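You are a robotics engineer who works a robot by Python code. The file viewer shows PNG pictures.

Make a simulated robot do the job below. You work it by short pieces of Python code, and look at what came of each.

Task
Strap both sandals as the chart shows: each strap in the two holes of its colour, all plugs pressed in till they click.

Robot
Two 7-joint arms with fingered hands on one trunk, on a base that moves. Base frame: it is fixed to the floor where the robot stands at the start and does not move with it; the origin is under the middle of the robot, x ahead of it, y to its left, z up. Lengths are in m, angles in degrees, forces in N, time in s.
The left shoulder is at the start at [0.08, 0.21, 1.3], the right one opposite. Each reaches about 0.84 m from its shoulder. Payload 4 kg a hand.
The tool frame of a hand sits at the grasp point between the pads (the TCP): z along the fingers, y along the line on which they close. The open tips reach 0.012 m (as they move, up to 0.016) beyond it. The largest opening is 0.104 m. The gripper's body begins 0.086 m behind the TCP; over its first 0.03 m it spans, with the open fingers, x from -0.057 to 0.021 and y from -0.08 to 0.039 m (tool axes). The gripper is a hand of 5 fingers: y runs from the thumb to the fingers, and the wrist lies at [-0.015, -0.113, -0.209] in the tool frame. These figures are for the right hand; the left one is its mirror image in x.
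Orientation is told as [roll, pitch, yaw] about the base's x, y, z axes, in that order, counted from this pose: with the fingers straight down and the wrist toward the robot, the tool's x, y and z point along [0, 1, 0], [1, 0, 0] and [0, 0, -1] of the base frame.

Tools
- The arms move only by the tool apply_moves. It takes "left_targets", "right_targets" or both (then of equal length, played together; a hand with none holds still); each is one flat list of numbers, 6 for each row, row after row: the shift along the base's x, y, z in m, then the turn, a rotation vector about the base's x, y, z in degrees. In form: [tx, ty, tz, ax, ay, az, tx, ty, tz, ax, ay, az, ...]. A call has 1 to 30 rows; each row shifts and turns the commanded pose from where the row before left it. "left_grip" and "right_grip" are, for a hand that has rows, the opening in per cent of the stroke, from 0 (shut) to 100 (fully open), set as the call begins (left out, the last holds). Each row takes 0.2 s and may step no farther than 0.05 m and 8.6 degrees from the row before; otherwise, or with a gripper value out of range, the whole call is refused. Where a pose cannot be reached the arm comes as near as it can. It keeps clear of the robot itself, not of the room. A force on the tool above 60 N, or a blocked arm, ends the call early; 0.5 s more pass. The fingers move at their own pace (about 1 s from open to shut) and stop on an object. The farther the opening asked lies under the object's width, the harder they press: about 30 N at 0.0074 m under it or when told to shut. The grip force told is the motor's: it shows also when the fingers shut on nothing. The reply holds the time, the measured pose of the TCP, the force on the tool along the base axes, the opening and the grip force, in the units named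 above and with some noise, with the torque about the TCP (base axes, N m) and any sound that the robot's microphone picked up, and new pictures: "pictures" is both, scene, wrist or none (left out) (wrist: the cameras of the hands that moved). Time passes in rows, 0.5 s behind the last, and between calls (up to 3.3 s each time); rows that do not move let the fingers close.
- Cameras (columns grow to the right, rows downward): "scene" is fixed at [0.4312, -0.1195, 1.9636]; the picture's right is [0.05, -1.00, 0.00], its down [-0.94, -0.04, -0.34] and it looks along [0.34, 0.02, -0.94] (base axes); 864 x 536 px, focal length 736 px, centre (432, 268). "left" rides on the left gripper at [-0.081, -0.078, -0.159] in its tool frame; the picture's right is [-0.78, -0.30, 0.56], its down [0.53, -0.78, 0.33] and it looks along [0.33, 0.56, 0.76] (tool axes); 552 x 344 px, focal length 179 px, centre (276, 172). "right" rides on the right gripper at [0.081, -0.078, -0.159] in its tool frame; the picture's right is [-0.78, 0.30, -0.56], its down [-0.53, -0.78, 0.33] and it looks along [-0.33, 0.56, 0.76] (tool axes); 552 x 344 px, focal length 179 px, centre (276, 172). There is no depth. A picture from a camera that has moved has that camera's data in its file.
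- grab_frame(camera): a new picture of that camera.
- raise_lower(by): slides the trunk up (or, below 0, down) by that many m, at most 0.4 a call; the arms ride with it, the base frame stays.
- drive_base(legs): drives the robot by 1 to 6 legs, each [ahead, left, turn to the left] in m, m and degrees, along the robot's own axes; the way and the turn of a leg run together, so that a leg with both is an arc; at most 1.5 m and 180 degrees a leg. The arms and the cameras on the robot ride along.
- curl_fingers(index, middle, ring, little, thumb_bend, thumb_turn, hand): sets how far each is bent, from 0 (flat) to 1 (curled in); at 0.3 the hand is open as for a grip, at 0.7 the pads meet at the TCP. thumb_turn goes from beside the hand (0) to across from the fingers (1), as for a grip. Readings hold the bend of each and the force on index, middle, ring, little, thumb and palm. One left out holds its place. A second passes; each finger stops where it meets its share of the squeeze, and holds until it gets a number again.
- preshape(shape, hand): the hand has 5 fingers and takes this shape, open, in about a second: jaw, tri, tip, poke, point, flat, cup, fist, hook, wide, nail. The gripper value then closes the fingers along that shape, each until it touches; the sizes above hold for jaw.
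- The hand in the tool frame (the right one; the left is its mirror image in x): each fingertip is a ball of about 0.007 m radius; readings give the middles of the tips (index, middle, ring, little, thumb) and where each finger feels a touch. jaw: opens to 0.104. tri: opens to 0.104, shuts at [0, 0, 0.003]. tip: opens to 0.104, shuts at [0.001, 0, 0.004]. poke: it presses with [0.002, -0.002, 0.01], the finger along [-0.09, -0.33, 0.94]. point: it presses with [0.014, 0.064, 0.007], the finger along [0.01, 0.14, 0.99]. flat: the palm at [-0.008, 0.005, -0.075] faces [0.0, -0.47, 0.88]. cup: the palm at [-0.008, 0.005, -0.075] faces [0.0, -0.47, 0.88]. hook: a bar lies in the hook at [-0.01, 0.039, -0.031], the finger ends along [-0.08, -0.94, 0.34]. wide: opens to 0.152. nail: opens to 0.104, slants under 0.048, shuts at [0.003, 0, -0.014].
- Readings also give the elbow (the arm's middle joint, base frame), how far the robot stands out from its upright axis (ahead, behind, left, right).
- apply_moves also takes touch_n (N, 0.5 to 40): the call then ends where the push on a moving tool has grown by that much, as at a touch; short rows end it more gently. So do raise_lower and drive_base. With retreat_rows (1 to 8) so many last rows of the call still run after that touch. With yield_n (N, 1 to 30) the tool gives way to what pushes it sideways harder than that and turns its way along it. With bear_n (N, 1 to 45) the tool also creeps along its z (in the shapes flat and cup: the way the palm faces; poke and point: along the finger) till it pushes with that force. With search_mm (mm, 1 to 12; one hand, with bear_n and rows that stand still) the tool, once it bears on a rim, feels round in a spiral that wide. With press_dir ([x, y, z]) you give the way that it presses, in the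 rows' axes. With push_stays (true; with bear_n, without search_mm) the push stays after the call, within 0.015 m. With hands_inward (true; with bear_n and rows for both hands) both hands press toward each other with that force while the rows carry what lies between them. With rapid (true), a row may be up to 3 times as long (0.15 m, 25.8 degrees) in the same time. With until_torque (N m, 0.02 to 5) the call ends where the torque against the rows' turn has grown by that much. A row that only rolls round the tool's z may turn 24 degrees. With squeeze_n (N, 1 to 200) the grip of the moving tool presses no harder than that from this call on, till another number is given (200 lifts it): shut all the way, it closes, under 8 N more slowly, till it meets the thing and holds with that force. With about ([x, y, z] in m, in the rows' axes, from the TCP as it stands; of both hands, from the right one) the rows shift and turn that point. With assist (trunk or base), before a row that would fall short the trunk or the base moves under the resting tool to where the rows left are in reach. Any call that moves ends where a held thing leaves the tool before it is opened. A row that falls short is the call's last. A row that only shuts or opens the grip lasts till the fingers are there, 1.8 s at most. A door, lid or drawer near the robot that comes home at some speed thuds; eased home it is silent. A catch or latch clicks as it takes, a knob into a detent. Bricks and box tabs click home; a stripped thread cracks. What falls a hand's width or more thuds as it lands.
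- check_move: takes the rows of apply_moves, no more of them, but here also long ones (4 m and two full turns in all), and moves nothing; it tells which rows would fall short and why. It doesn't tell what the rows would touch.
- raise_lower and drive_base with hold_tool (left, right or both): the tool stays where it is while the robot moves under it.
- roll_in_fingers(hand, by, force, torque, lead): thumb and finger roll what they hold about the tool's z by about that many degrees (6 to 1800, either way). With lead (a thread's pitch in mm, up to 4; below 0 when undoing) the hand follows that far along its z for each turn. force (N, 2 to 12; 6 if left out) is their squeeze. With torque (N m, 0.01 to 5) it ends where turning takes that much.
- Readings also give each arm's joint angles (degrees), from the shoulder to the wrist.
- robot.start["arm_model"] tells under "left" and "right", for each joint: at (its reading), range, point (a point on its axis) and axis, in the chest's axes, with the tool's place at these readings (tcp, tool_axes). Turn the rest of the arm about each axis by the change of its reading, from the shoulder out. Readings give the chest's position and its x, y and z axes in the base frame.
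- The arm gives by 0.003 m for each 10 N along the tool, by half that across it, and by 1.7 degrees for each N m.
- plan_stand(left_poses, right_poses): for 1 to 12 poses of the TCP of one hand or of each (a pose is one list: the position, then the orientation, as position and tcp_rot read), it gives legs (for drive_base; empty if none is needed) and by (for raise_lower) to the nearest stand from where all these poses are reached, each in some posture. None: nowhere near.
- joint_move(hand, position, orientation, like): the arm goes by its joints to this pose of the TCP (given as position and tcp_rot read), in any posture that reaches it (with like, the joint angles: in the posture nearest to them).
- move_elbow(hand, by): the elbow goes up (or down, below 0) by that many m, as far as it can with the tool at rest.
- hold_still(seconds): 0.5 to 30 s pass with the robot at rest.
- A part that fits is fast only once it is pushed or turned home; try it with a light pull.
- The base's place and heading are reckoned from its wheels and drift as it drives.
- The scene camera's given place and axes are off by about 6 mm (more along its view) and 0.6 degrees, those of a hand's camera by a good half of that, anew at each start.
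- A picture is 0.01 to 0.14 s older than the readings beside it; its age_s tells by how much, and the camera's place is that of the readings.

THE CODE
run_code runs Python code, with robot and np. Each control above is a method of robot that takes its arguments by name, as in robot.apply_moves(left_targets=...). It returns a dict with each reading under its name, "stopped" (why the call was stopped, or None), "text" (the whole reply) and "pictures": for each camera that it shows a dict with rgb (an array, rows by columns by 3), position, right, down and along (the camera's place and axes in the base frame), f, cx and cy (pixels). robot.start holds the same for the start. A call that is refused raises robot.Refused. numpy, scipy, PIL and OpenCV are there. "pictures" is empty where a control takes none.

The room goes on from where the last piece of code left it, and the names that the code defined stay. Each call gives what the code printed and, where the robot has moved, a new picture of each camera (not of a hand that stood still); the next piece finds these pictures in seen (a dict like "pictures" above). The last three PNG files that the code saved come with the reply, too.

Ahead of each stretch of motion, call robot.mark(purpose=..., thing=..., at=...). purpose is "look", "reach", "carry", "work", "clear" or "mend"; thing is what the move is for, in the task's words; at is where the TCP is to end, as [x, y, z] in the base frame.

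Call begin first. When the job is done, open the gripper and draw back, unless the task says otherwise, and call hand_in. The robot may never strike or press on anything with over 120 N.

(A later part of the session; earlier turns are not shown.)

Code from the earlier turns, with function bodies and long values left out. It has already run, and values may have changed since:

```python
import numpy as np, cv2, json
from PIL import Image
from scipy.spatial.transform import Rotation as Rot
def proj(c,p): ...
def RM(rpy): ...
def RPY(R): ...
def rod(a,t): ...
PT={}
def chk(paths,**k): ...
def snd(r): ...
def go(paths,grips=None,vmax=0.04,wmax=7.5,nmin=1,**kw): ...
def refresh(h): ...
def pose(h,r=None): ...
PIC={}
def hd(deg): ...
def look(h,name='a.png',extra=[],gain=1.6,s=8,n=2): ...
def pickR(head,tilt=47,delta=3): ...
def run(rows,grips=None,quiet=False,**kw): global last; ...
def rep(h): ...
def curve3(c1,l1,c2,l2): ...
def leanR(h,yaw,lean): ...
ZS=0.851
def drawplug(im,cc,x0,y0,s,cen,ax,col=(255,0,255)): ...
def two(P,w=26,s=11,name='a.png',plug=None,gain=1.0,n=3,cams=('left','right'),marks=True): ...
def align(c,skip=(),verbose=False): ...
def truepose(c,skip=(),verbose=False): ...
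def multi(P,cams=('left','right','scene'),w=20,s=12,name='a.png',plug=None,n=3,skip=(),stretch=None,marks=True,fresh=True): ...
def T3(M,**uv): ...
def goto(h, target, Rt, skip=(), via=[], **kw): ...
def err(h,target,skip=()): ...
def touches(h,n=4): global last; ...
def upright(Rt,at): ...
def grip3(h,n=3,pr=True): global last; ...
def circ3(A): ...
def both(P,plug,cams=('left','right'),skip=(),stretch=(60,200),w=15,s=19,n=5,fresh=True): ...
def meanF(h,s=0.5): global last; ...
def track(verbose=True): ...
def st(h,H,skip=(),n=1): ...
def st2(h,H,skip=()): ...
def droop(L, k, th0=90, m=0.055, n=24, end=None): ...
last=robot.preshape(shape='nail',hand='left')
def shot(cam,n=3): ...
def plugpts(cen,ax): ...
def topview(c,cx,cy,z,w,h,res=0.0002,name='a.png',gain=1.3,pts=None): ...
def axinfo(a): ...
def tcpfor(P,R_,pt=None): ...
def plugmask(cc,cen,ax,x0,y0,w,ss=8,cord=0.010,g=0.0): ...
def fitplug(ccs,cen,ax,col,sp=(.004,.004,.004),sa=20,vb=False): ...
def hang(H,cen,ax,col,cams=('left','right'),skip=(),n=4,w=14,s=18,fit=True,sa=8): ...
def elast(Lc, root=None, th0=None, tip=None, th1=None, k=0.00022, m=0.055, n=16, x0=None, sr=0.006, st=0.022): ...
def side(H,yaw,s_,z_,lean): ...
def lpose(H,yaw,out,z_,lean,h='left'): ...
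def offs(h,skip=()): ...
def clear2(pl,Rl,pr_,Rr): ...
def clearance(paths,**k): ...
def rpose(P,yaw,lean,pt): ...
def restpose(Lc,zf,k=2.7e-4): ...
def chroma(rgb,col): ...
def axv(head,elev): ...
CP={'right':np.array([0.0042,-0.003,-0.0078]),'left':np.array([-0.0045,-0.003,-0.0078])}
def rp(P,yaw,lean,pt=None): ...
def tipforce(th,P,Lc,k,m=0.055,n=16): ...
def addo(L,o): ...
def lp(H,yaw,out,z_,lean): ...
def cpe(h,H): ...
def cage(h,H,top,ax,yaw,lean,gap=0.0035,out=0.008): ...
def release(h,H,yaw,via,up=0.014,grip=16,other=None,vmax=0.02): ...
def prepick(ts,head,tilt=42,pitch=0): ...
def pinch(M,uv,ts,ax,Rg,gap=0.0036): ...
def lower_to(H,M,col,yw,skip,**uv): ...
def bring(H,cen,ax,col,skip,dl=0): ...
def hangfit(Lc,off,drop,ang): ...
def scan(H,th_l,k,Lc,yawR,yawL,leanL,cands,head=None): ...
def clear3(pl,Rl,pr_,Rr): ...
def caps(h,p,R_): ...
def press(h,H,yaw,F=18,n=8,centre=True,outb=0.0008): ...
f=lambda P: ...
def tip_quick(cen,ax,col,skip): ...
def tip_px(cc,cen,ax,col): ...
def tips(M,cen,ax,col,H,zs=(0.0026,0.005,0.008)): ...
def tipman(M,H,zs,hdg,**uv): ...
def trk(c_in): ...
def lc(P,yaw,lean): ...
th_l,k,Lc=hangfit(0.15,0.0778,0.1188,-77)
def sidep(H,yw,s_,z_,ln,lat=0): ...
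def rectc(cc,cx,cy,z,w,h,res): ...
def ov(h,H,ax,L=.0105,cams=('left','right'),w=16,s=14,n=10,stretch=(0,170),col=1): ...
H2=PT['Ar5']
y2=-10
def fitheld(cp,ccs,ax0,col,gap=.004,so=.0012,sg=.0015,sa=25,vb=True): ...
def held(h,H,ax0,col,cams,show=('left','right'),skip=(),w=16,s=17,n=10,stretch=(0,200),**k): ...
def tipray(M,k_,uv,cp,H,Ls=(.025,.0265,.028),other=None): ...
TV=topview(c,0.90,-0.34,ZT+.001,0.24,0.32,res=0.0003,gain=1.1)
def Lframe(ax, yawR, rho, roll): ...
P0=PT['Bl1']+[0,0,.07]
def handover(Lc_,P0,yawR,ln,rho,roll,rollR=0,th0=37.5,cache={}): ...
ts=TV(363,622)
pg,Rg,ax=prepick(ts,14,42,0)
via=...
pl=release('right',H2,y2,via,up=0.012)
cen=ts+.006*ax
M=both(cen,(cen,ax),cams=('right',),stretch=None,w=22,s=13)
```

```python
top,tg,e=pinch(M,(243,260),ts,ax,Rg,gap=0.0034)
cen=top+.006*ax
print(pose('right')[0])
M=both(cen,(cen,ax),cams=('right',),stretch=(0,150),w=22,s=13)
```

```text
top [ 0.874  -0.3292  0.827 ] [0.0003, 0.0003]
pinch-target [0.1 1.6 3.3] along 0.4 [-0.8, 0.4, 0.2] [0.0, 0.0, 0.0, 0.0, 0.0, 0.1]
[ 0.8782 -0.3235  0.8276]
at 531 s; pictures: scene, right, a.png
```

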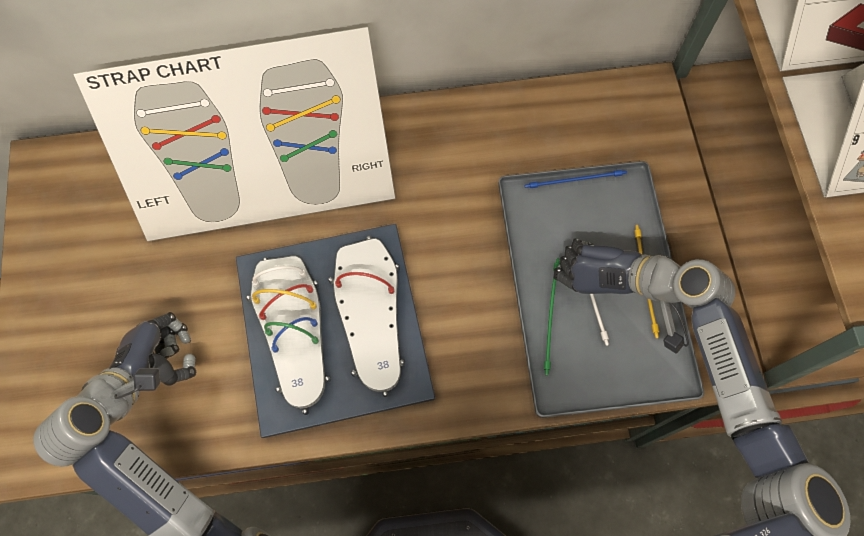

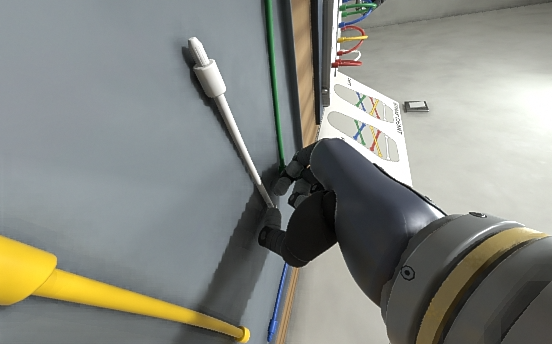

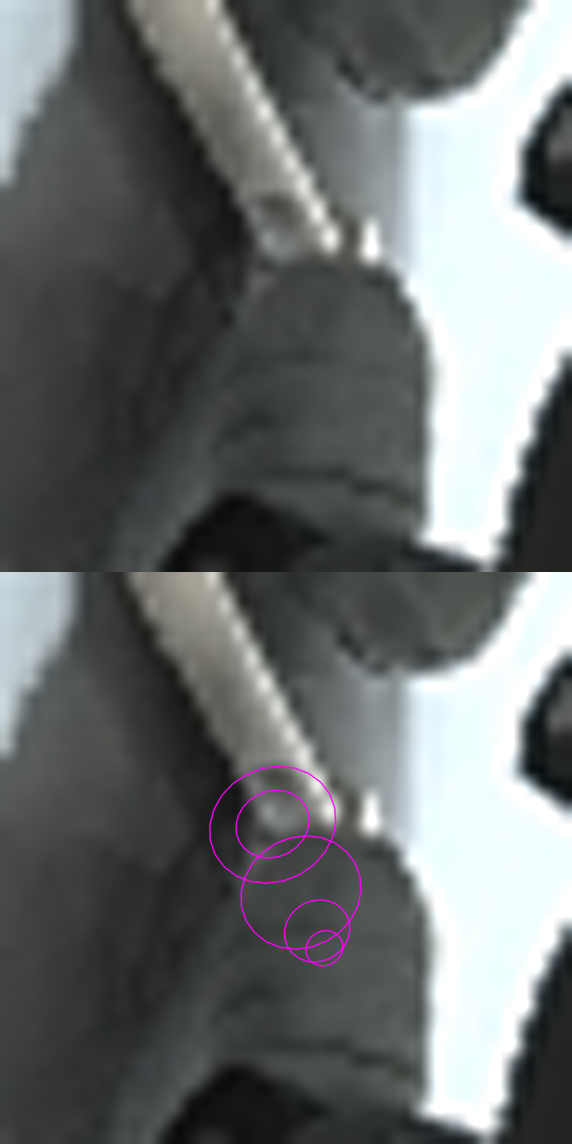

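```python
r=run({'right':[[0,0,-0.001,0,0,0]]+[[0]*6]*2},grips={'right':0},squeeze_n=3.5)
ft=np.array(last['right_fingertips']);print('tips apart',(ft[0,1]-ft[4,1])*1e3)
M=both(cen,(cen,ax),cams=('right',),stretch=(0,150),w=22,s=13)
H=PT['Bl1'];P0=np.array([0.838,0.078,ZS+.078])
for yawR in (0,8):
  for ln,rr,rho in ((10,36,20),(10,40,20),(15,36,20),(15,40,20),(20,36,20)):
    L_,R_,a_=handover(0.121,P0,yawR,ln,rho,0,rr);print(yawR,ln,rr,round(clear2(*L_,*R_),3),RPY(L_[1]).round(),RPY(R_[1]).round(),R_[0].round(3),axinfo(a_))
```

```text
t531.9 right [ 0.8783 -0.325   0.8252] [-42.3  -0.2 104.3] F [-0.18, -0.11, 0.61] w 0.005 gf 3.5 tips [4.3, 6.9, -14.7] [3.0, -10.9, -16.2] ff [0.1, 0.0, 0.0, 0.0, 0.1, 0.0] touch None
tips apart 17.8
0 10 36 0.022 [15.  0.  0.] [16. 21. 30.] [ 0.839 -0.017  0.964] heading 90 elev -55
0 10 40 0.029 [15.  0.  0.] [17. 23. 33.] [ 0.838 -0.017  0.964] heading 90 elev -55
0 15 36 0.026 [17.  0.  0.] [20. 19. 31.] [ 0.839 -0.017  0.959] heading 90 elev -53
0 15 40 0.033 [17.  0.  0.] [22. 20. 35.] [ 0.838 -0.017  0.959] heading 90 elev -53
0 20 36 0.03 [19.  0.  0.] [25. 16. 33.] [ 0.839 -0.017  0.953] heading 90 elev -51
8 10 36 0.022 [15.  0.  8.] [16. 21. 38.] [ 0.852 -0.016  0.964] heading 98 elev -55
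8 10 40 0.029 [15.  0.  8.] [17. 23. 41.] [ 0.852 -0.016  0.964] heading 98 elev -55
8 15 36 0.026 [17.  0.  8.] [20. 19. 39.] [ 0.852 -0.016  0.959] heading 98 elev -53
8 15 40 0.033 [17.  0.  8.] [22. 20. 43.] [ 0.852 -0.016  0.959] heading 98 elev -53
8 20 36 0.03 [19.  0.  8.] [25. 16. 41.] [ 0.852 -0.016  0.953] heading 98 elev -51
at 532 s; pictures: scene, right, a.png
```

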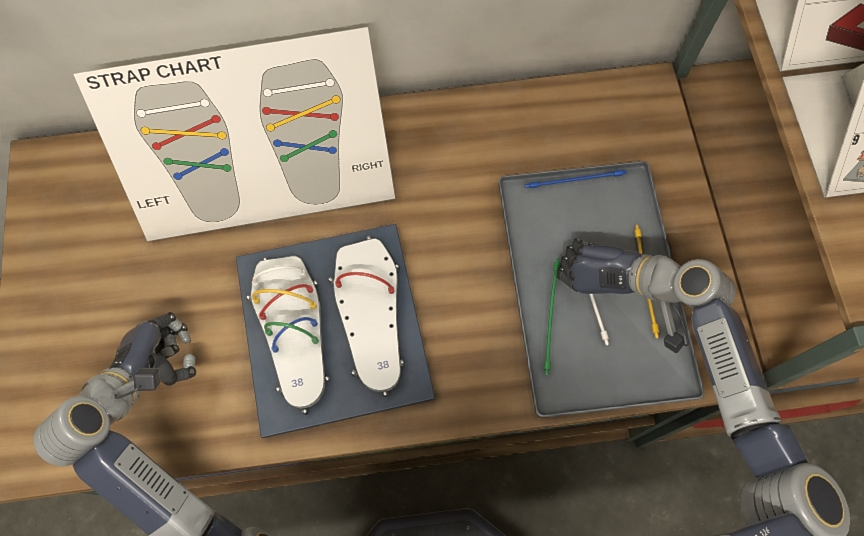

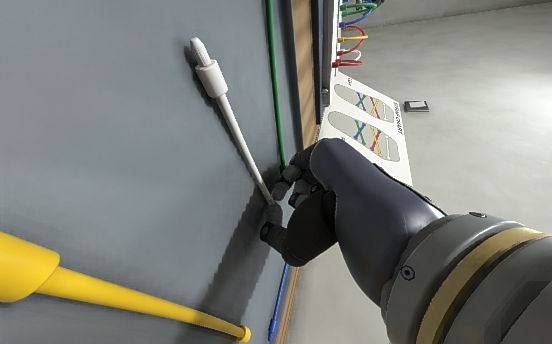

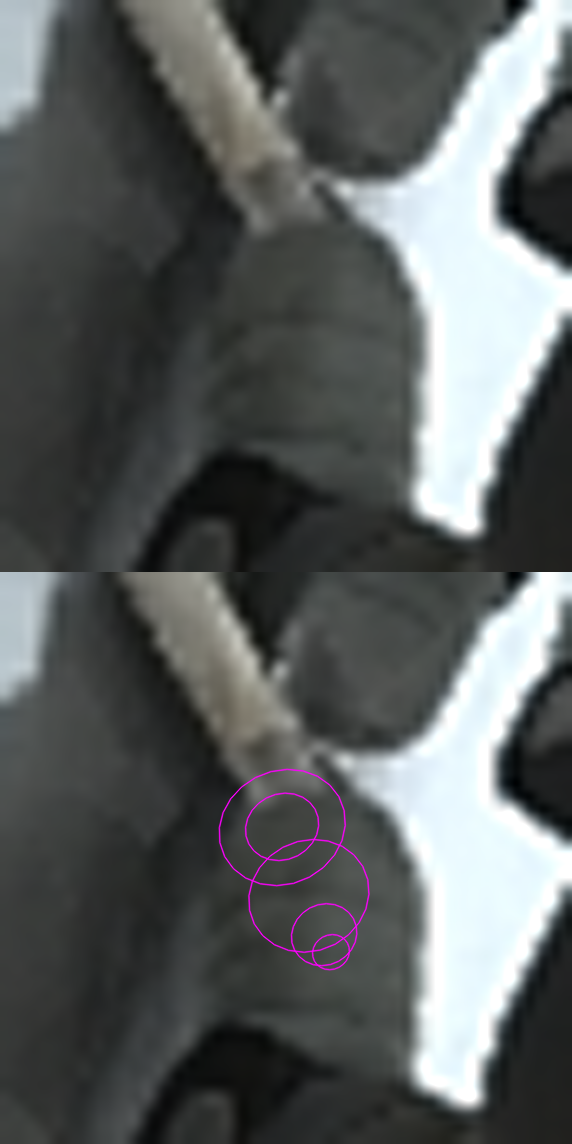

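```python
r=run({'right':[[0,0,-0.001,0,0,0]]*2+[[0]*6]*1},grips={'right':0},squeeze_n=3.5)
ft=np.array(last['right_fingertips']);print('tips apart',(ft[0,1]-ft[4,1])*1e3)
M=both(cen,(cen,ax),cams=('right',),stretch=(0,150),w=22,s=13)
```

```text
t533.0 right [ 0.8787 -0.324   0.8261] [-42.4  -0.3 104.2] F [-0.3, 0.1, 4.2] w 0.0002 gf 3.0 tips [5.0, 5.7, -13.9] [3.6, -9.3, -14.2] ff [1.6, 0.0, 0.1, 0.0, 2.5, 0.0] touch [[8.1, -0.5, -5.7], None, None, None, [-0.7, -2.5, -6.5]]
tips apart 15.0
at 533 s; pictures: scene, right, a.png
```

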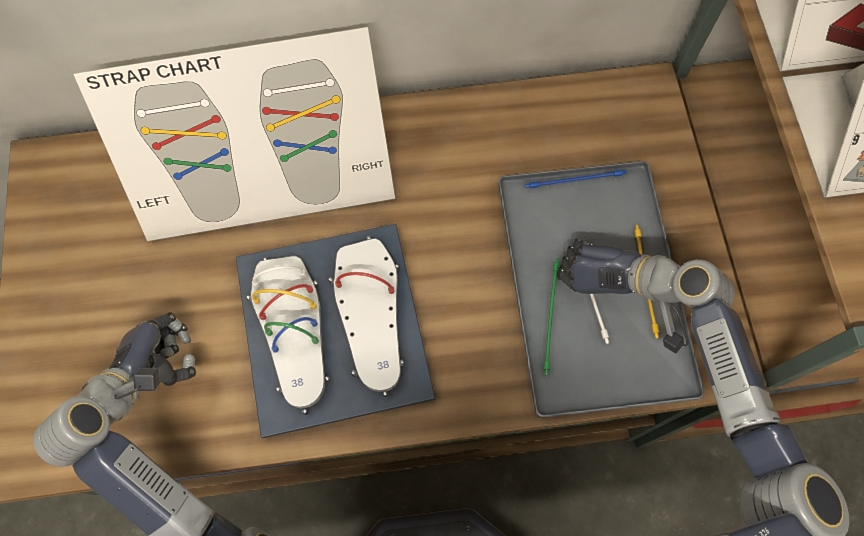

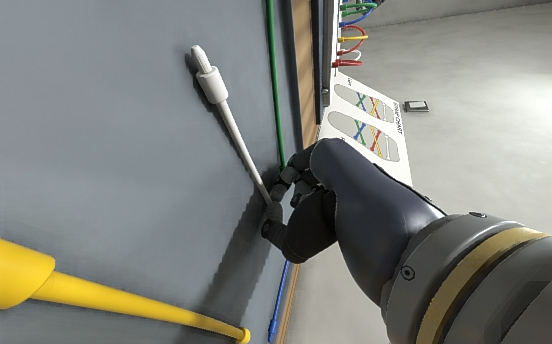

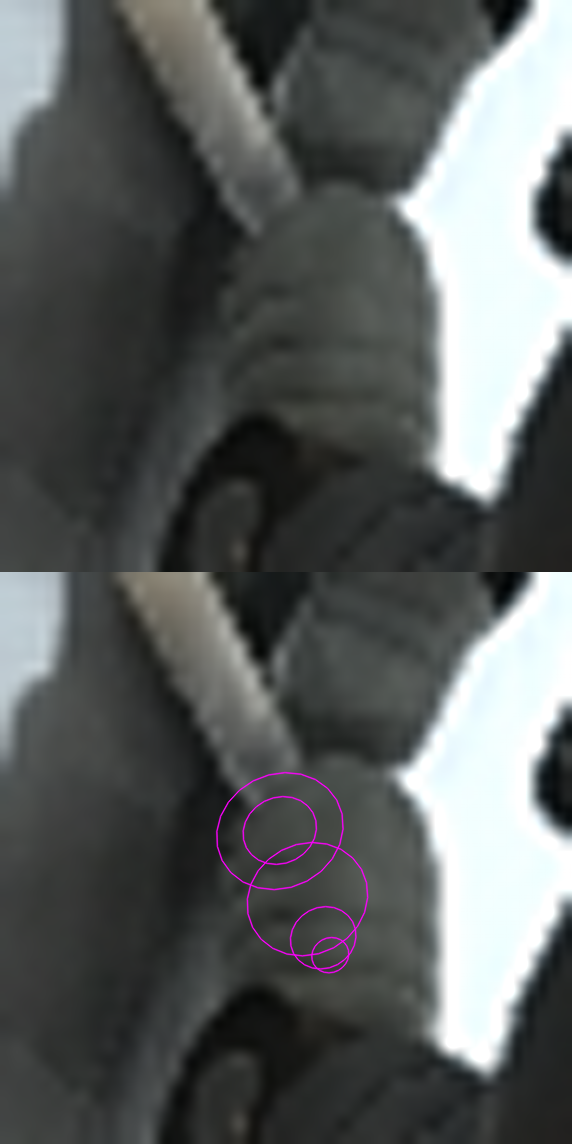

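```python
p,Rc=pose('right')
L_,R_,a_=handover(0.121,P0,4,12,20,0,38)
robot.mark(purpose='carry',thing='white strap to the right sandal',at=R_[0].tolist())
r=go({'right':[(p+[0,0,.012],Rc),(p-0.008*ax+[0,0,.042],Rc)]},vmax=0.015)
ft=np.array(last['right_fingertips']);print('tips apart',(ft[0,1]-ft[4,1])*1e3)
pR=[rp([0.85,-0.30,0.94],95,-37),rp([0.85,-0.22,1.01],72,-22),(R_[0]+[0.005,-0.09,.055],RM([2,12,48])),(R_[0]+[0,-0.025,.03],RM([14,20,37])),R_]
Ls=(L_[0]+0.06*hd(94)+[-.005,0,.028],leanR('left',4,0))
pL=[lc([0.70,0.268,0.925],19,27),lc([0.75,0.235,0.965],14,18),lc([0.805,0.18,0.972],8,8),Ls]
chk({'right':pR,'left':pL},vmax=0.03,wmax=6);print(clearance({'right':pR,'left':pL},vmax=0.03,wmax=6))
print(robot.check_move(left_targets=np.r_[L_[0]-pose('left')[0],np.degrees(Rot.from_matrix(L_[1]@pose('left')[1].T).as_rotvec())].tolist())['text'][:300])
```

```text
t534.5 right [ 0.8695 -0.3256  0.8651] [-42.3  -0.3 104.2] F [0.3, -0.1, -0.5] w 0.0002 gf 3.0 tips [5.0, 5.7, -13.9] [3.6, -9.3, -14.2] ff [0.1, 0.1, 0.0, 0.1, 0.3, 0.1] touch [None, None, None, None, [-2.0, -3.3, -6.4]]
tips apart 15.0
right 20 rows; model err 0.0 q end [  4.  83. -68.  38.  82. -80.  13.] elbow [ 0.65 -0.31  1.13]
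left 20 rows; model err 0.0 q end [ 33.  68. -65.  78.  44. -76.  30.] elbow [0.47 0.29 1.06]
every row is in reach
left fingertips at the last pose, as now bent (base frame): [[0.848, 0.142, 0.964], [0.827, 0.153, 0.997], [0.823, 0.168, 1.005], [0.822, 0.179, 1.012], [0.816, 0.141, 0.965]]
right fingertips at the last pose, as now bent (base frame): [[0.853, -0.01, 0.973], [0.872, -0.028, 1.007], [0.881, -0.043, 1.011], [0.888, -0.053, 1.013], [0.844, -0.019, 0.979]]
[0.567 0.561 0.547 0.527 0.508 0.486 0.46  0.433 0.406 0.38  0.351 0.314 0.277 0.242 0.207 0.175 0.144 0.115 0.091 0.068 0.057]
every row is in reach
left fingertips at the last pose, as now bent (base frame): [[0.858, 0.079, 0.935], [0.837, 0.08, 0.97], [0.834, 0.093, 0.982], [0.832, 0.101, 0.992], [0.826, 0.077, 0.936]]
at 534 s; pictures: scene, right
```

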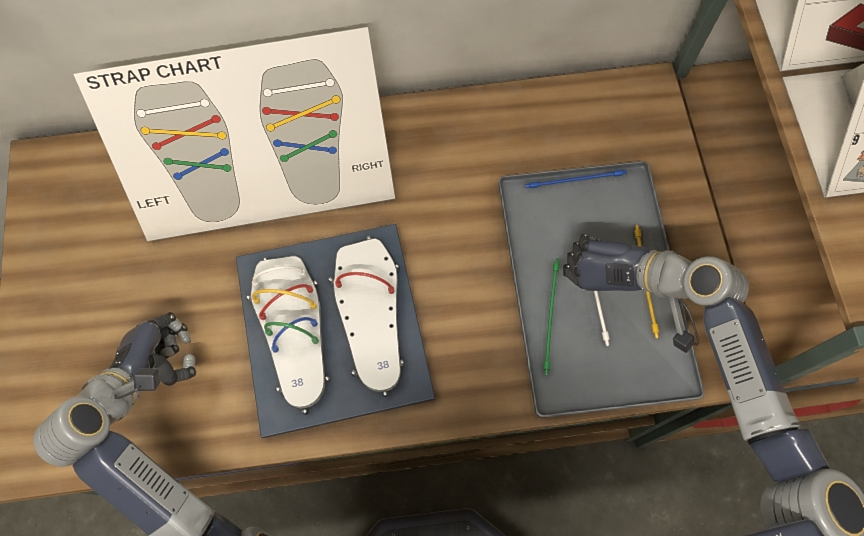

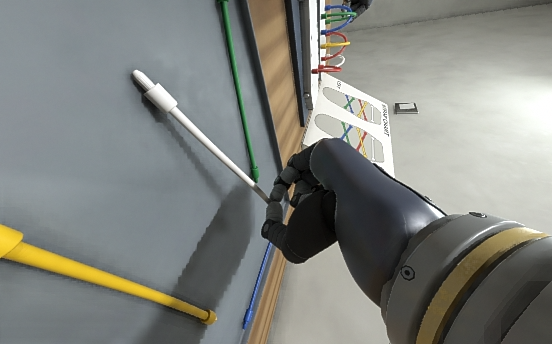

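```python
r=go({'right':pR,'left':pL},vmax=0.03,wmax=6)
ft=np.array(last['right_fingertips']);print('tips apart',(ft[0,1]-ft[4,1])*1e3)
M=multi(P0+.01*a_,cams=('left','right','scene'),w=35,s=7,n=5,marks=True)
```

```text
t539.6 right [ 0.8464 -0.0157  0.9625] [18.2 21.2 36.3] F [0.7, -0.1, -0.8] w 0.0002 gf 3.0 tips [5.0, 5.7, -13.9] [3.6, -9.3, -14.2] ff [0.0, 0.0, 0.0, 0.0, 0.8, 0.1] touch [None, None, None, None, [-0.9, -2.6, -7.0]]
t539.6 left [0.8312 0.146  0.9483] [-0.1  0.1  4.2] F [0.6, -1.0, 0.2] w 0.0174 gf 0.1 tips [-2.6, 16.2, -13.6] [-1.5, -15.6, -15.5] ff [0.1, 0.0, 0.1, 0.0, 0.0, 0.0] touch None
tips apart 15.0
at 540 s; pictures: scene, right, left, a.png
```

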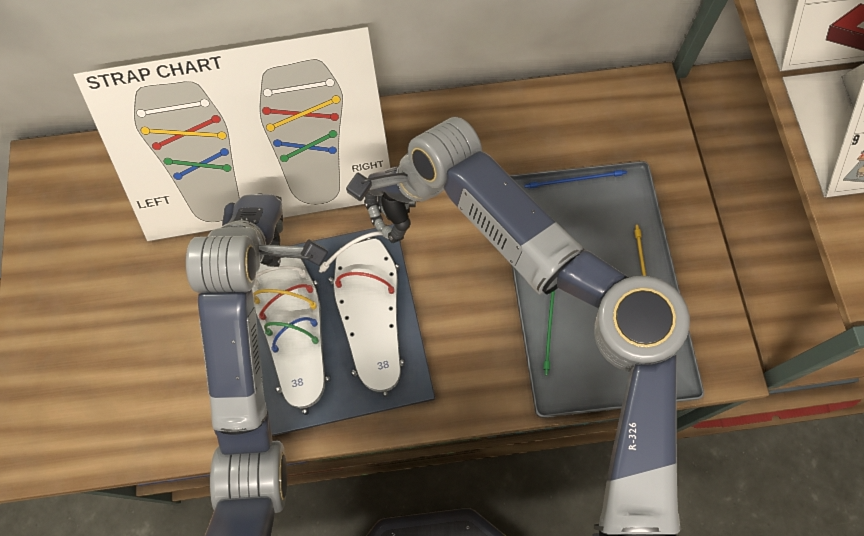

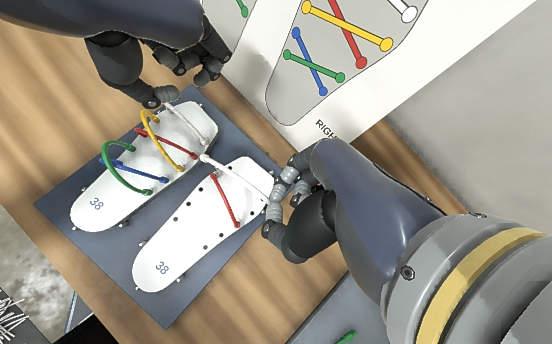

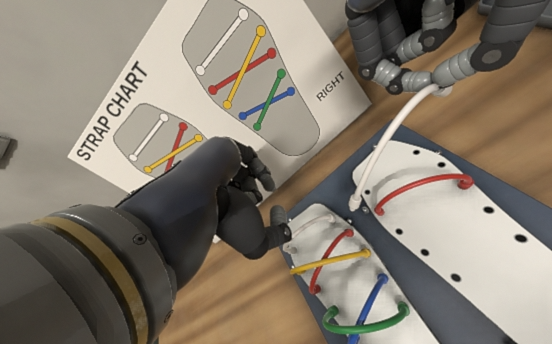

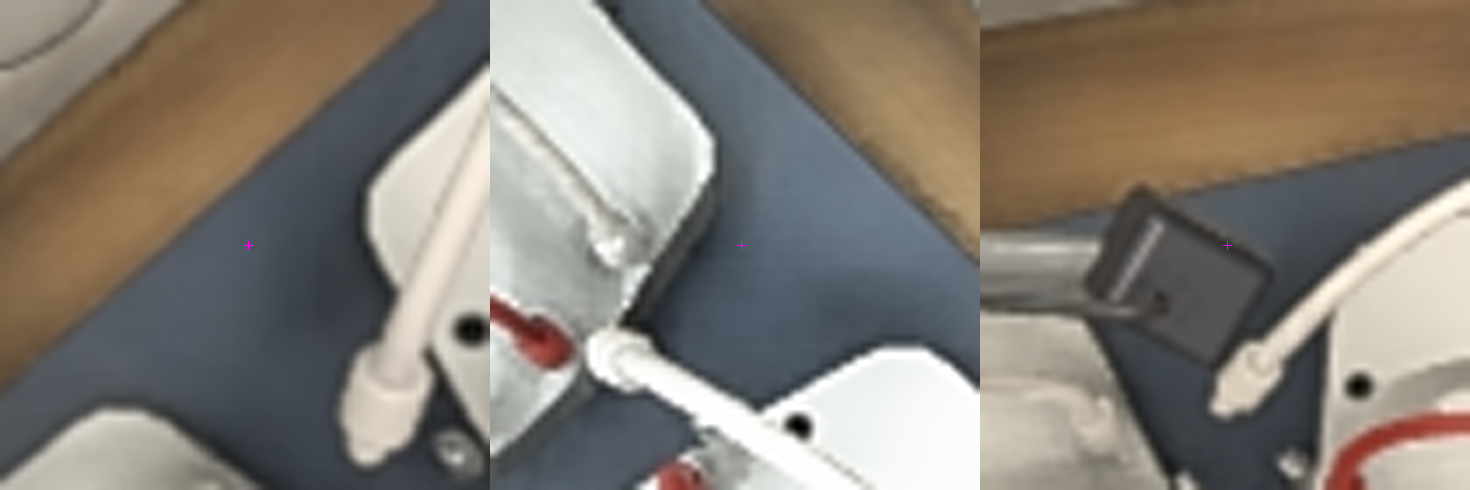

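```python
_chroma=chroma
def chroma(rgb,col):
    if col=='white':
        a=np.asarray(rgb,np.float32);return np.clip((a.min(2)-85)/75,0,1)
    return _chroma(rgb,col)
qt,e=T3(M,left=(398,368),right=(630,356),scene=(1262,360));print('top',qt,e)
qp,e=T3(M,left=(364,460),scene=(1218,410));print('tip',qp,e,np.linalg.norm(qp-qt),axinfo((qp-qt)/np.linalg.norm(qp-qt)))
ax=(qp-qt)/np.linalg.norm(qp-qt)
cen,ax,M=hang(H,qt+.006*ax,ax,'white',cams=('left','right','scene'),s=16,sa=12,n=6)
print('pinch',H+cpe('right',H),'top-pinch',cen-.006*ax-H-cpe('right',H))
```

```text
top [0.8105 0.0732 0.9234] [0.0006, 0.0007, 0.0002]
tip [0.804  0.0843 0.9078] [0.0002, 0.0002] 0.020240691322746307 heading 120 elev -50
grow [0.   0.53 0.01] cost 815.0
[0.8085 0.0767 0.9182] heading 112 elev -56 tip-H [-26.2  21.8  54. ] top [-21.6  10.3  72.1]
pinch [ 0.847  -0.0142  0.9714] top-pinch [-0.0372  0.0877 -0.0483]
at 540 s; pictures: a.png
```

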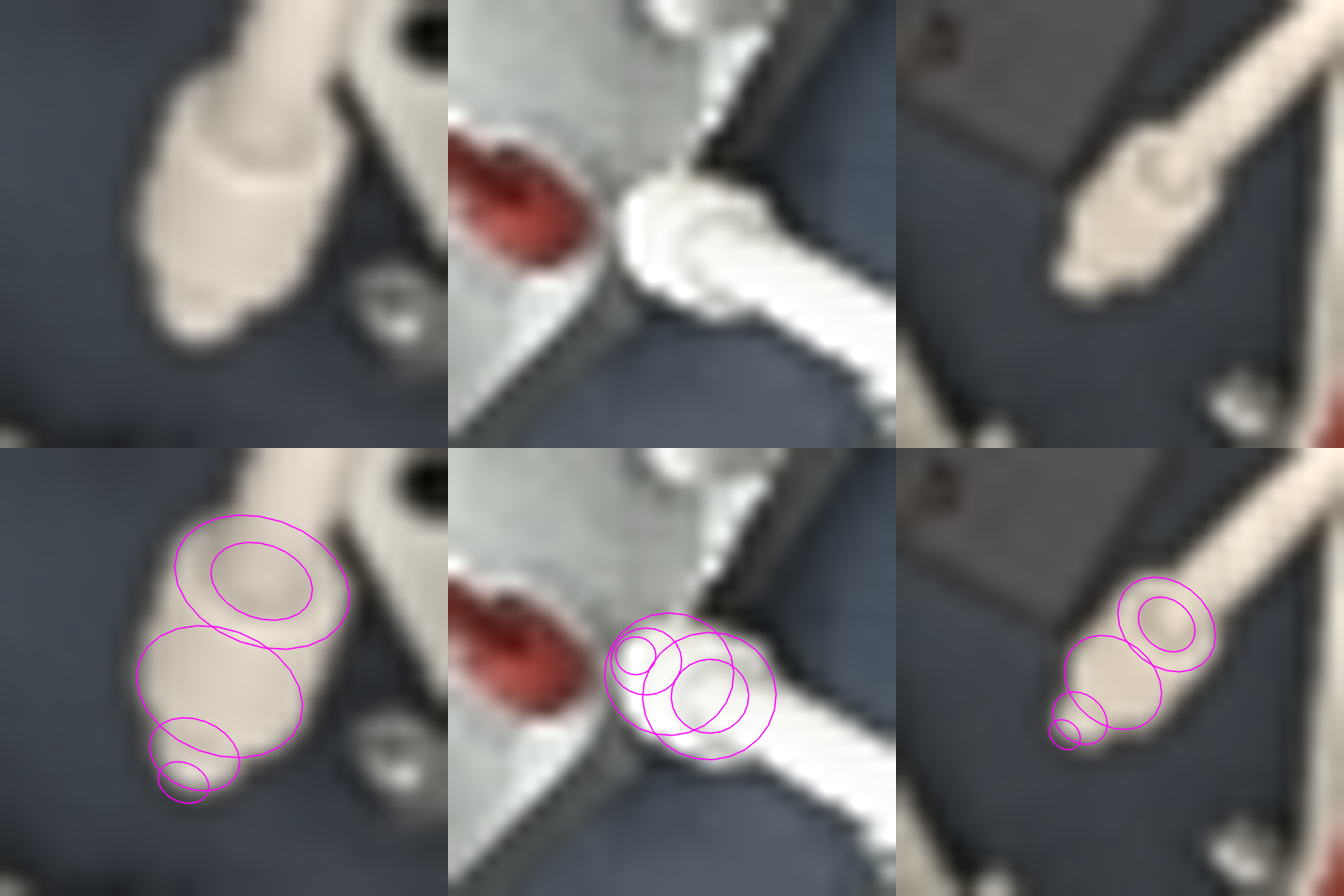

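```python
top=(cen-.006*ax+qt)/2;ax=axv(114,-55);tg=top-.004*ax
for rho in (16,20,24):
    out=[]
    for roll in (10,0,-10,-20,-30):
        RL=Lframe(ax,24,rho,roll);out.append('%d: %.3f %s'%(roll,clear2(tg-RL@CP['left'],RL,*pose('right')),RPY(RL).round()))
    print(rho,' | '.join(out))
```

```text
16 10: 0.030 [19. -6. 32.] | 0: 0.026 [19.  0. 24.] | -10: 0.014 [19.  6. 16.] | -20: 0.004 [17. 11.  7.] | -30: -0.004 [15. 17. -1.]
20 10: 0.031 [15. -6. 32.] | 0: 0.029 [15.  0. 24.] | -10: 0.018 [15.  6. 16.] | -20: 0.009 [13. 11.  7.] | -30: 0.004 [11. 17. -1.]
24 10: 0.034 [11. -6. 32.] | 0: 0.034 [11.  0. 24.] | -10: 0.024 [11.  6. 16.] | -20: 0.017 [ 9. 11.  7.] | -30: 0.013 [ 7. 17. -1.]
at 540 s; pictures: none, as the robot has not moved
```

```python
RL=Lframe(ax,24,18,0);oL=offs('left');print(oL)
od=RL@np.array([1.,0,0]);print(od)
pLg=[(tg-RL@CP['left']+.04*od+[0,0,.004]+oL,Lframe(ax,18,24,0)),(tg-RL@CP['left']+.015*od+oL,RL),(tg-RL@CP['left']+oL,RL)]
print(clearance({'left':pLg},vmax=0.012,wmax=4))
robot.mark(purpose='reach',thing='white strap: hanging plug, with the left hand',at=pLg[-1][0].tolist())
r=go({'left':pLg},vmax=0.012,wmax=4)
M=multi(tg,cams=('left','right','scene'),w=20,s=11,n=8,marks=True,plug=(top+.006*ax,ax))
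e=cpe('left',tg);print('cord point - target',e*1000,'tool',RL.T@e*1000)
```

```text
[0.0001 0.0004 0.0001]
[-0.389   0.8736  0.2924]
[0.06  0.059 0.057 0.056 0.056 0.057 0.049 0.039 0.031 0.028 0.027]
t542.2 left [0.8118 0.0762 0.9216] [17.2  0.2 23.9] F [0.3, 0.8, 0.0] w 0.0174 gf 0.1 tips [-2.6, 16.2, -13.6] [-1.5, -15.6, -15.5] ff [0.0, 0.0, 0.1, 0.0, 0.1, 0.0] touch None
cord point - target [ 1.5288 -1.7412  1.6578] tool [-1.6311  0.6885 -2.2322]
at 544 s; pictures: scene, left, a.png
```

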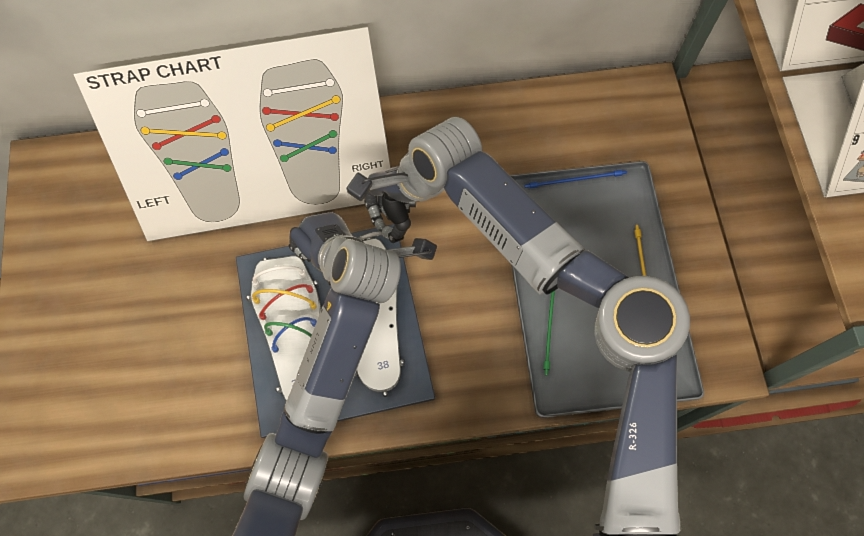

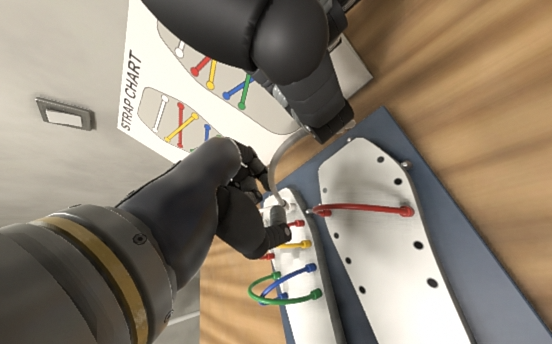

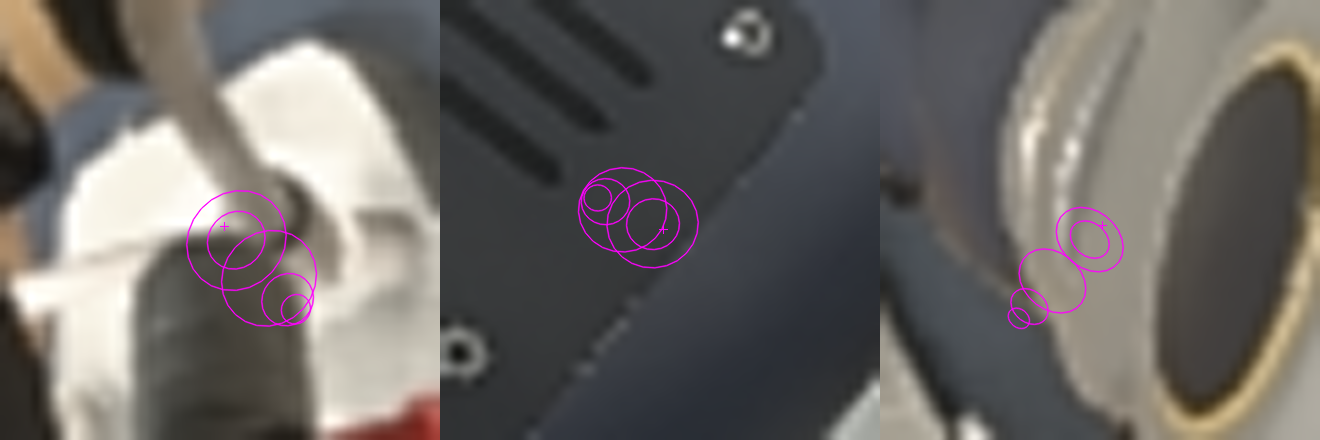

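```python
M=multi(tg,cams=('left',),w=22,s=16,n=8,marks=False,stretch=(0,220));im0=np.array(Image.open('a.png'))
cc=M['left'];cp=tg+cpe('left',tg);x0,y0,s=cc['crop'];im=im0.copy();drawplug(im,cc,x0,y0,s,top+.006*ax,ax)
pt,Rt=truepose(PIC['left'])
for nm,P_ in (('cp',cp),('x+',cp+Rt@[.003,0,0]),('y+',cp+Rt@[0,.003,0]),('z+',cp+Rt@[0,0,.003])):
    u=(proj(cc,P_)-[x0,y0])*s;print(nm,u.round());cv2.drawMarker(im,(int(u[0]),int(u[1])),(0,255,0) if nm=='cp' else (255,255,0),cv2.MARKER_CROSS,11,1)
Image.fromarray(np.hstack([im0,im])).save('a.png');print((cp-tg)*1000)
Image.fromarray(np.clip(shot('right',3)[0]['rgb'],0,255).astype(np.uint8)).resize((1104,688),Image.BICUBIC).save('right.png')
```

```text
cp [356. 334.]
x+ [320. 356.]
y+ [342. 293.]
z+ [381. 342.]
[ 1.5255 -1.7333  1.65  ]
at 544 s; pictures: a.png, right.png
```

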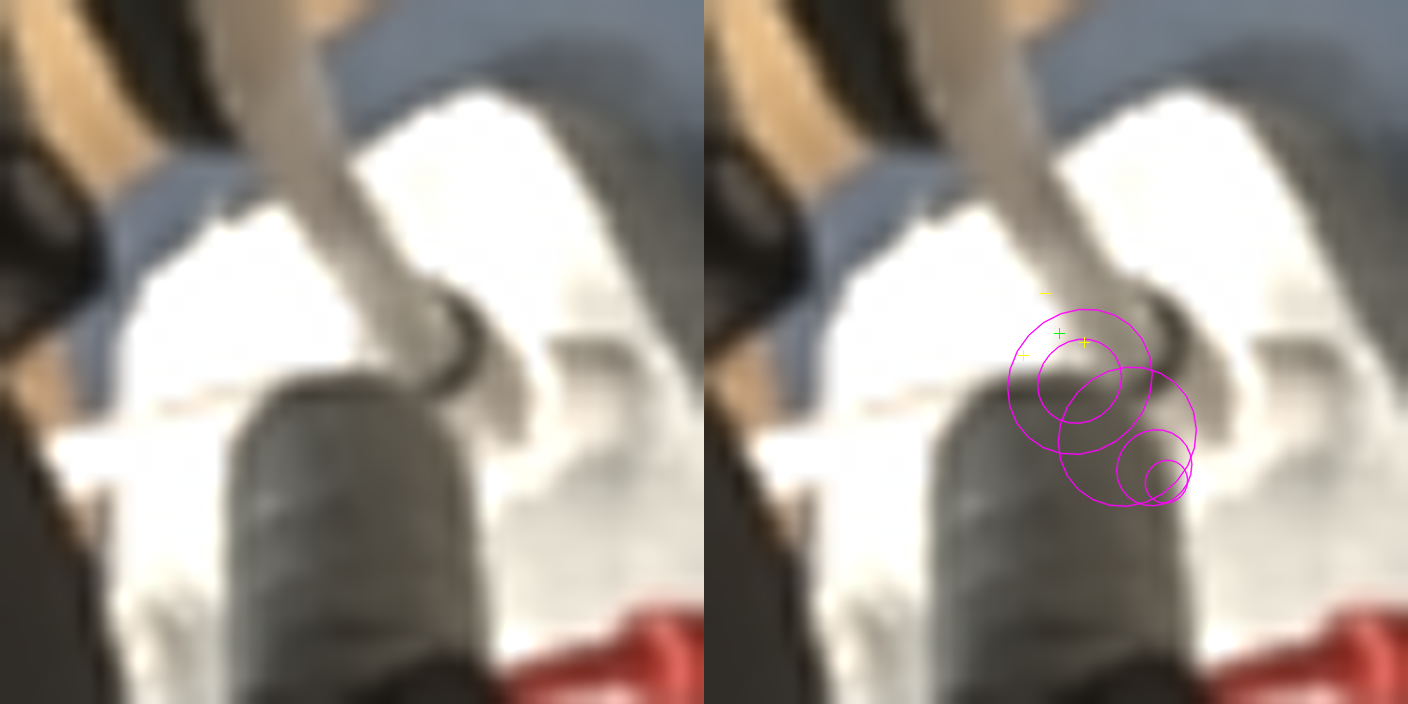

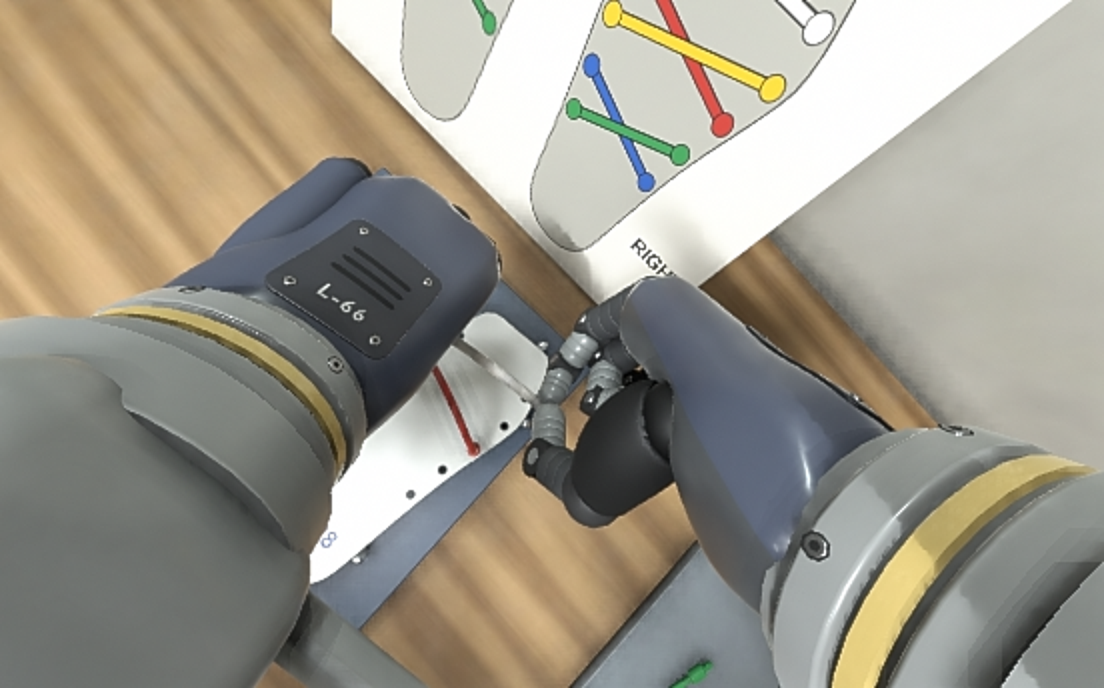

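```python
pin=H+cpe('right',H);Lch=np.linalg.norm(top-pin);print(Lch)
o_=tipray(M,'left',(418,343),pin,cp,Ls=(Lch-.002,Lch,Lch+.002))
for t_,_ in o_:print('tool',(Rt.T@(t_-cp)*1000).round(1),'vs old',((t_-top)*1000).round(1))
```

```text
0.10702420210293366
0.10502420210293366 tip-H [-0.2  1.3 -6.7] heading 112 elev -29 
0.10702420210293366 tip-H [ 0.   3.  -8.2] heading 112 elev -29 
0.10902420210293366 tip-H [ 0.3  4.6 -9.7] heading 111 elev -29 
tool [-0.7  0.3  6.8] vs old [ 2.2 -2.5 -1.7]
tool [0.2 1.3 8.6] vs old [ 2.5 -0.9 -3.3]
tool [ 1.1  2.2 10.5] vs old [ 2.8  0.8 -4.8]
at 544 s; pictures: none, as the robot has not moved
```

```python
d=Rt@np.array([-.001,.0012,.004])
r=run({'left':[np.r_[d*.5,0,0,0]]*2},quiet=True)
M=multi(tg,cams=('left',),w=22,s=14,n=3,marks=False,stretch=(0,220));im0=np.array(Image.open('a.png'))
cc=M['left'];cp=tg+cpe('left',tg);x0,y0,s=cc['crop'];pt,Rt=truepose(PIC['left']);axh=Rt@np.array([np.sin(np.radians(18)),0,np.cos(np.radians(18))])
im=im0.copy();drawplug(im,cc,x0,y0,s,cp+.010*axh,axh);Image.fromarray(np.hstack([im0,im])).save('a.png');print((cp-tg)*1000)
```

```text
[ 1.8789 -1.1584 -2.7153]
at 545 s; pictures: scene, left, a.png
```

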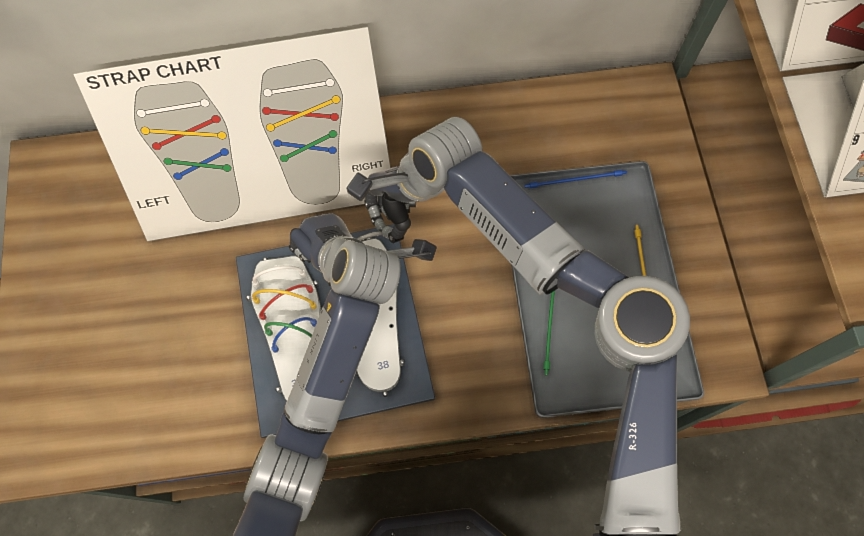

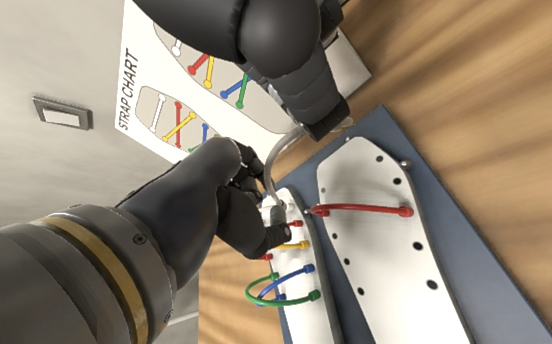

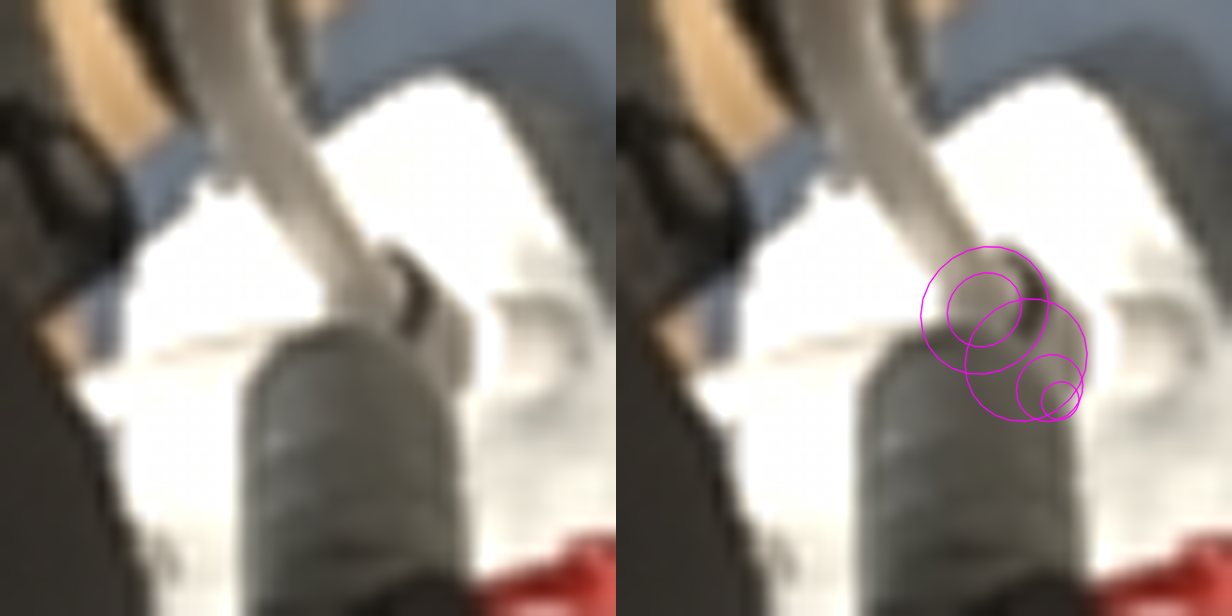

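```python
r=run({'left':[[0]*6]*3},grips={'left':0},squeeze_n=3)
M=multi(cp,cams=('left',),w=22,s=14,n=6,marks=False,stretch=(0,220));im0=np.array(Image.open('a.png'))
cc=M['left'];cp=tg+cpe('left',tg);x0,y0,s=cc['crop'];pt,Rt=truepose(PIC['left'])
im=im0.copy();drawplug(im,cc,x0,y0,s,cp+.010*axh,axh);Image.fromarray(np.hstack([im0,im])).save('a.png')
H2=PT['Br1']
def moments(Lc_,dS,dZ,t0,t1):
    th,P,Mr=elast(Lc_,np.zeros(2),t0,tip=np.array([dS,dZ]),th1=t1,k=k,sr=1e-4,st=1e-4);ds=Lc_/16
    return round(Mr*1e3,1),round(k*(th[-1]-th[-2])/(ds/2)*.28*1e3,1),P[:,1].max().round(3)
for s_,z_,ln in ((-.066,.04,40),(-.07,.055,35),(-.075,.07,30),(-.08,.07,25),(-.08,.06,35),(-.085,.05,35)):
    for yR in (20,35):
        Rp=rp(H+s_*hd(106)+[0,0,z_],yR,ln)
        print(s_,z_,ln,yR,moments(.113,-s_,.031-z_,22+ln,-87) if yR==20 else '',[round(clear2(*lc(H+[0,0,.022],yL,lL),*Rp),3) for yL,lL in ((-12,15),(-12,8),(0,15),(-22,12))])
```

```text
t546.2 left [0.8118 0.0786 0.9169] [17.2  0.2 23.8] F [-0.05, -0.07, -0.16] w 0.0001 gf 3.2 tips [-3.9, 4.5, -13.1] [-1.6, -10.1, -14.0] ff [0.0, 0.1, 0.0, 0.0, 0.0, 0.0] touch None
-0.066 0.04 40 20 (np.float64(0.5), np.float64(0.1), np.float64(0.035)) [np.float64(0.031), np.float64(0.03), np.float64(0.038), np.float64(0.025)]
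-0.066 0.04 40 35  [np.float64(0.022), np.float64(0.021), np.float64(0.029), np.float64(0.016)]
-0.07 0.055 35 20 (np.float64(-0.5), np.float64(-0.0), np.float64(0.025)) [np.float64(0.039), np.float64(0.037), np.float64(0.045), np.float64(0.033)]
-0.07 0.055 35 35  [np.float64(0.03), np.float64(0.029), np.float64(0.037), np.float64(0.025)]
-0.075 0.07 30 20 (np.float64(-2.1), np.float64(-0.7), np.float64(0.015)) [np.float64(0.05), np.float64(0.047), np.float64(0.053), np.float64(0.043)]
-0.075 0.07 30 35  [np.float64(0.042), np.float64(0.039), np.float64(0.048), np.float64(0.035)]
-0.08 0.07 25 20 (np.float64(-2.2), np.float64(-1.3), np.float64(0.013)) [np.float64(0.053), np.float64(0.05), np.float64(0.045), np.float64(0.047)]
-0.08 0.07 25 35  [np.float64(0.046), np.float64(0.043), np.float64(0.052), np.float64(0.039)]
-0.08 0.06 35 20 (np.float64(-2.2), np.float64(-1.5), np.float64(0.018)) [np.float64(0.05), np.float64(0.048), np.float64(0.057), np.float64(0.044)]
-0.08 0.06 35 35  [np.float64(0.042), np.float64(0.04), np.float64(0.048), np.float64(0.036)]
-0.085 0.05 35 20 (np.float64(-2.0), np.float64(-2.3), np.float64(0.021)) [np.float64(0.052), np.float64(0.05), np.float64(0.058), np.float64(0.045)]
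-0.085 0.05 35 35  [np.float64(0.043), np.float64(0.041), np.float64(0.05), np.float64(0.037)]
at 546 s; pictures: scene, left, a.png
```

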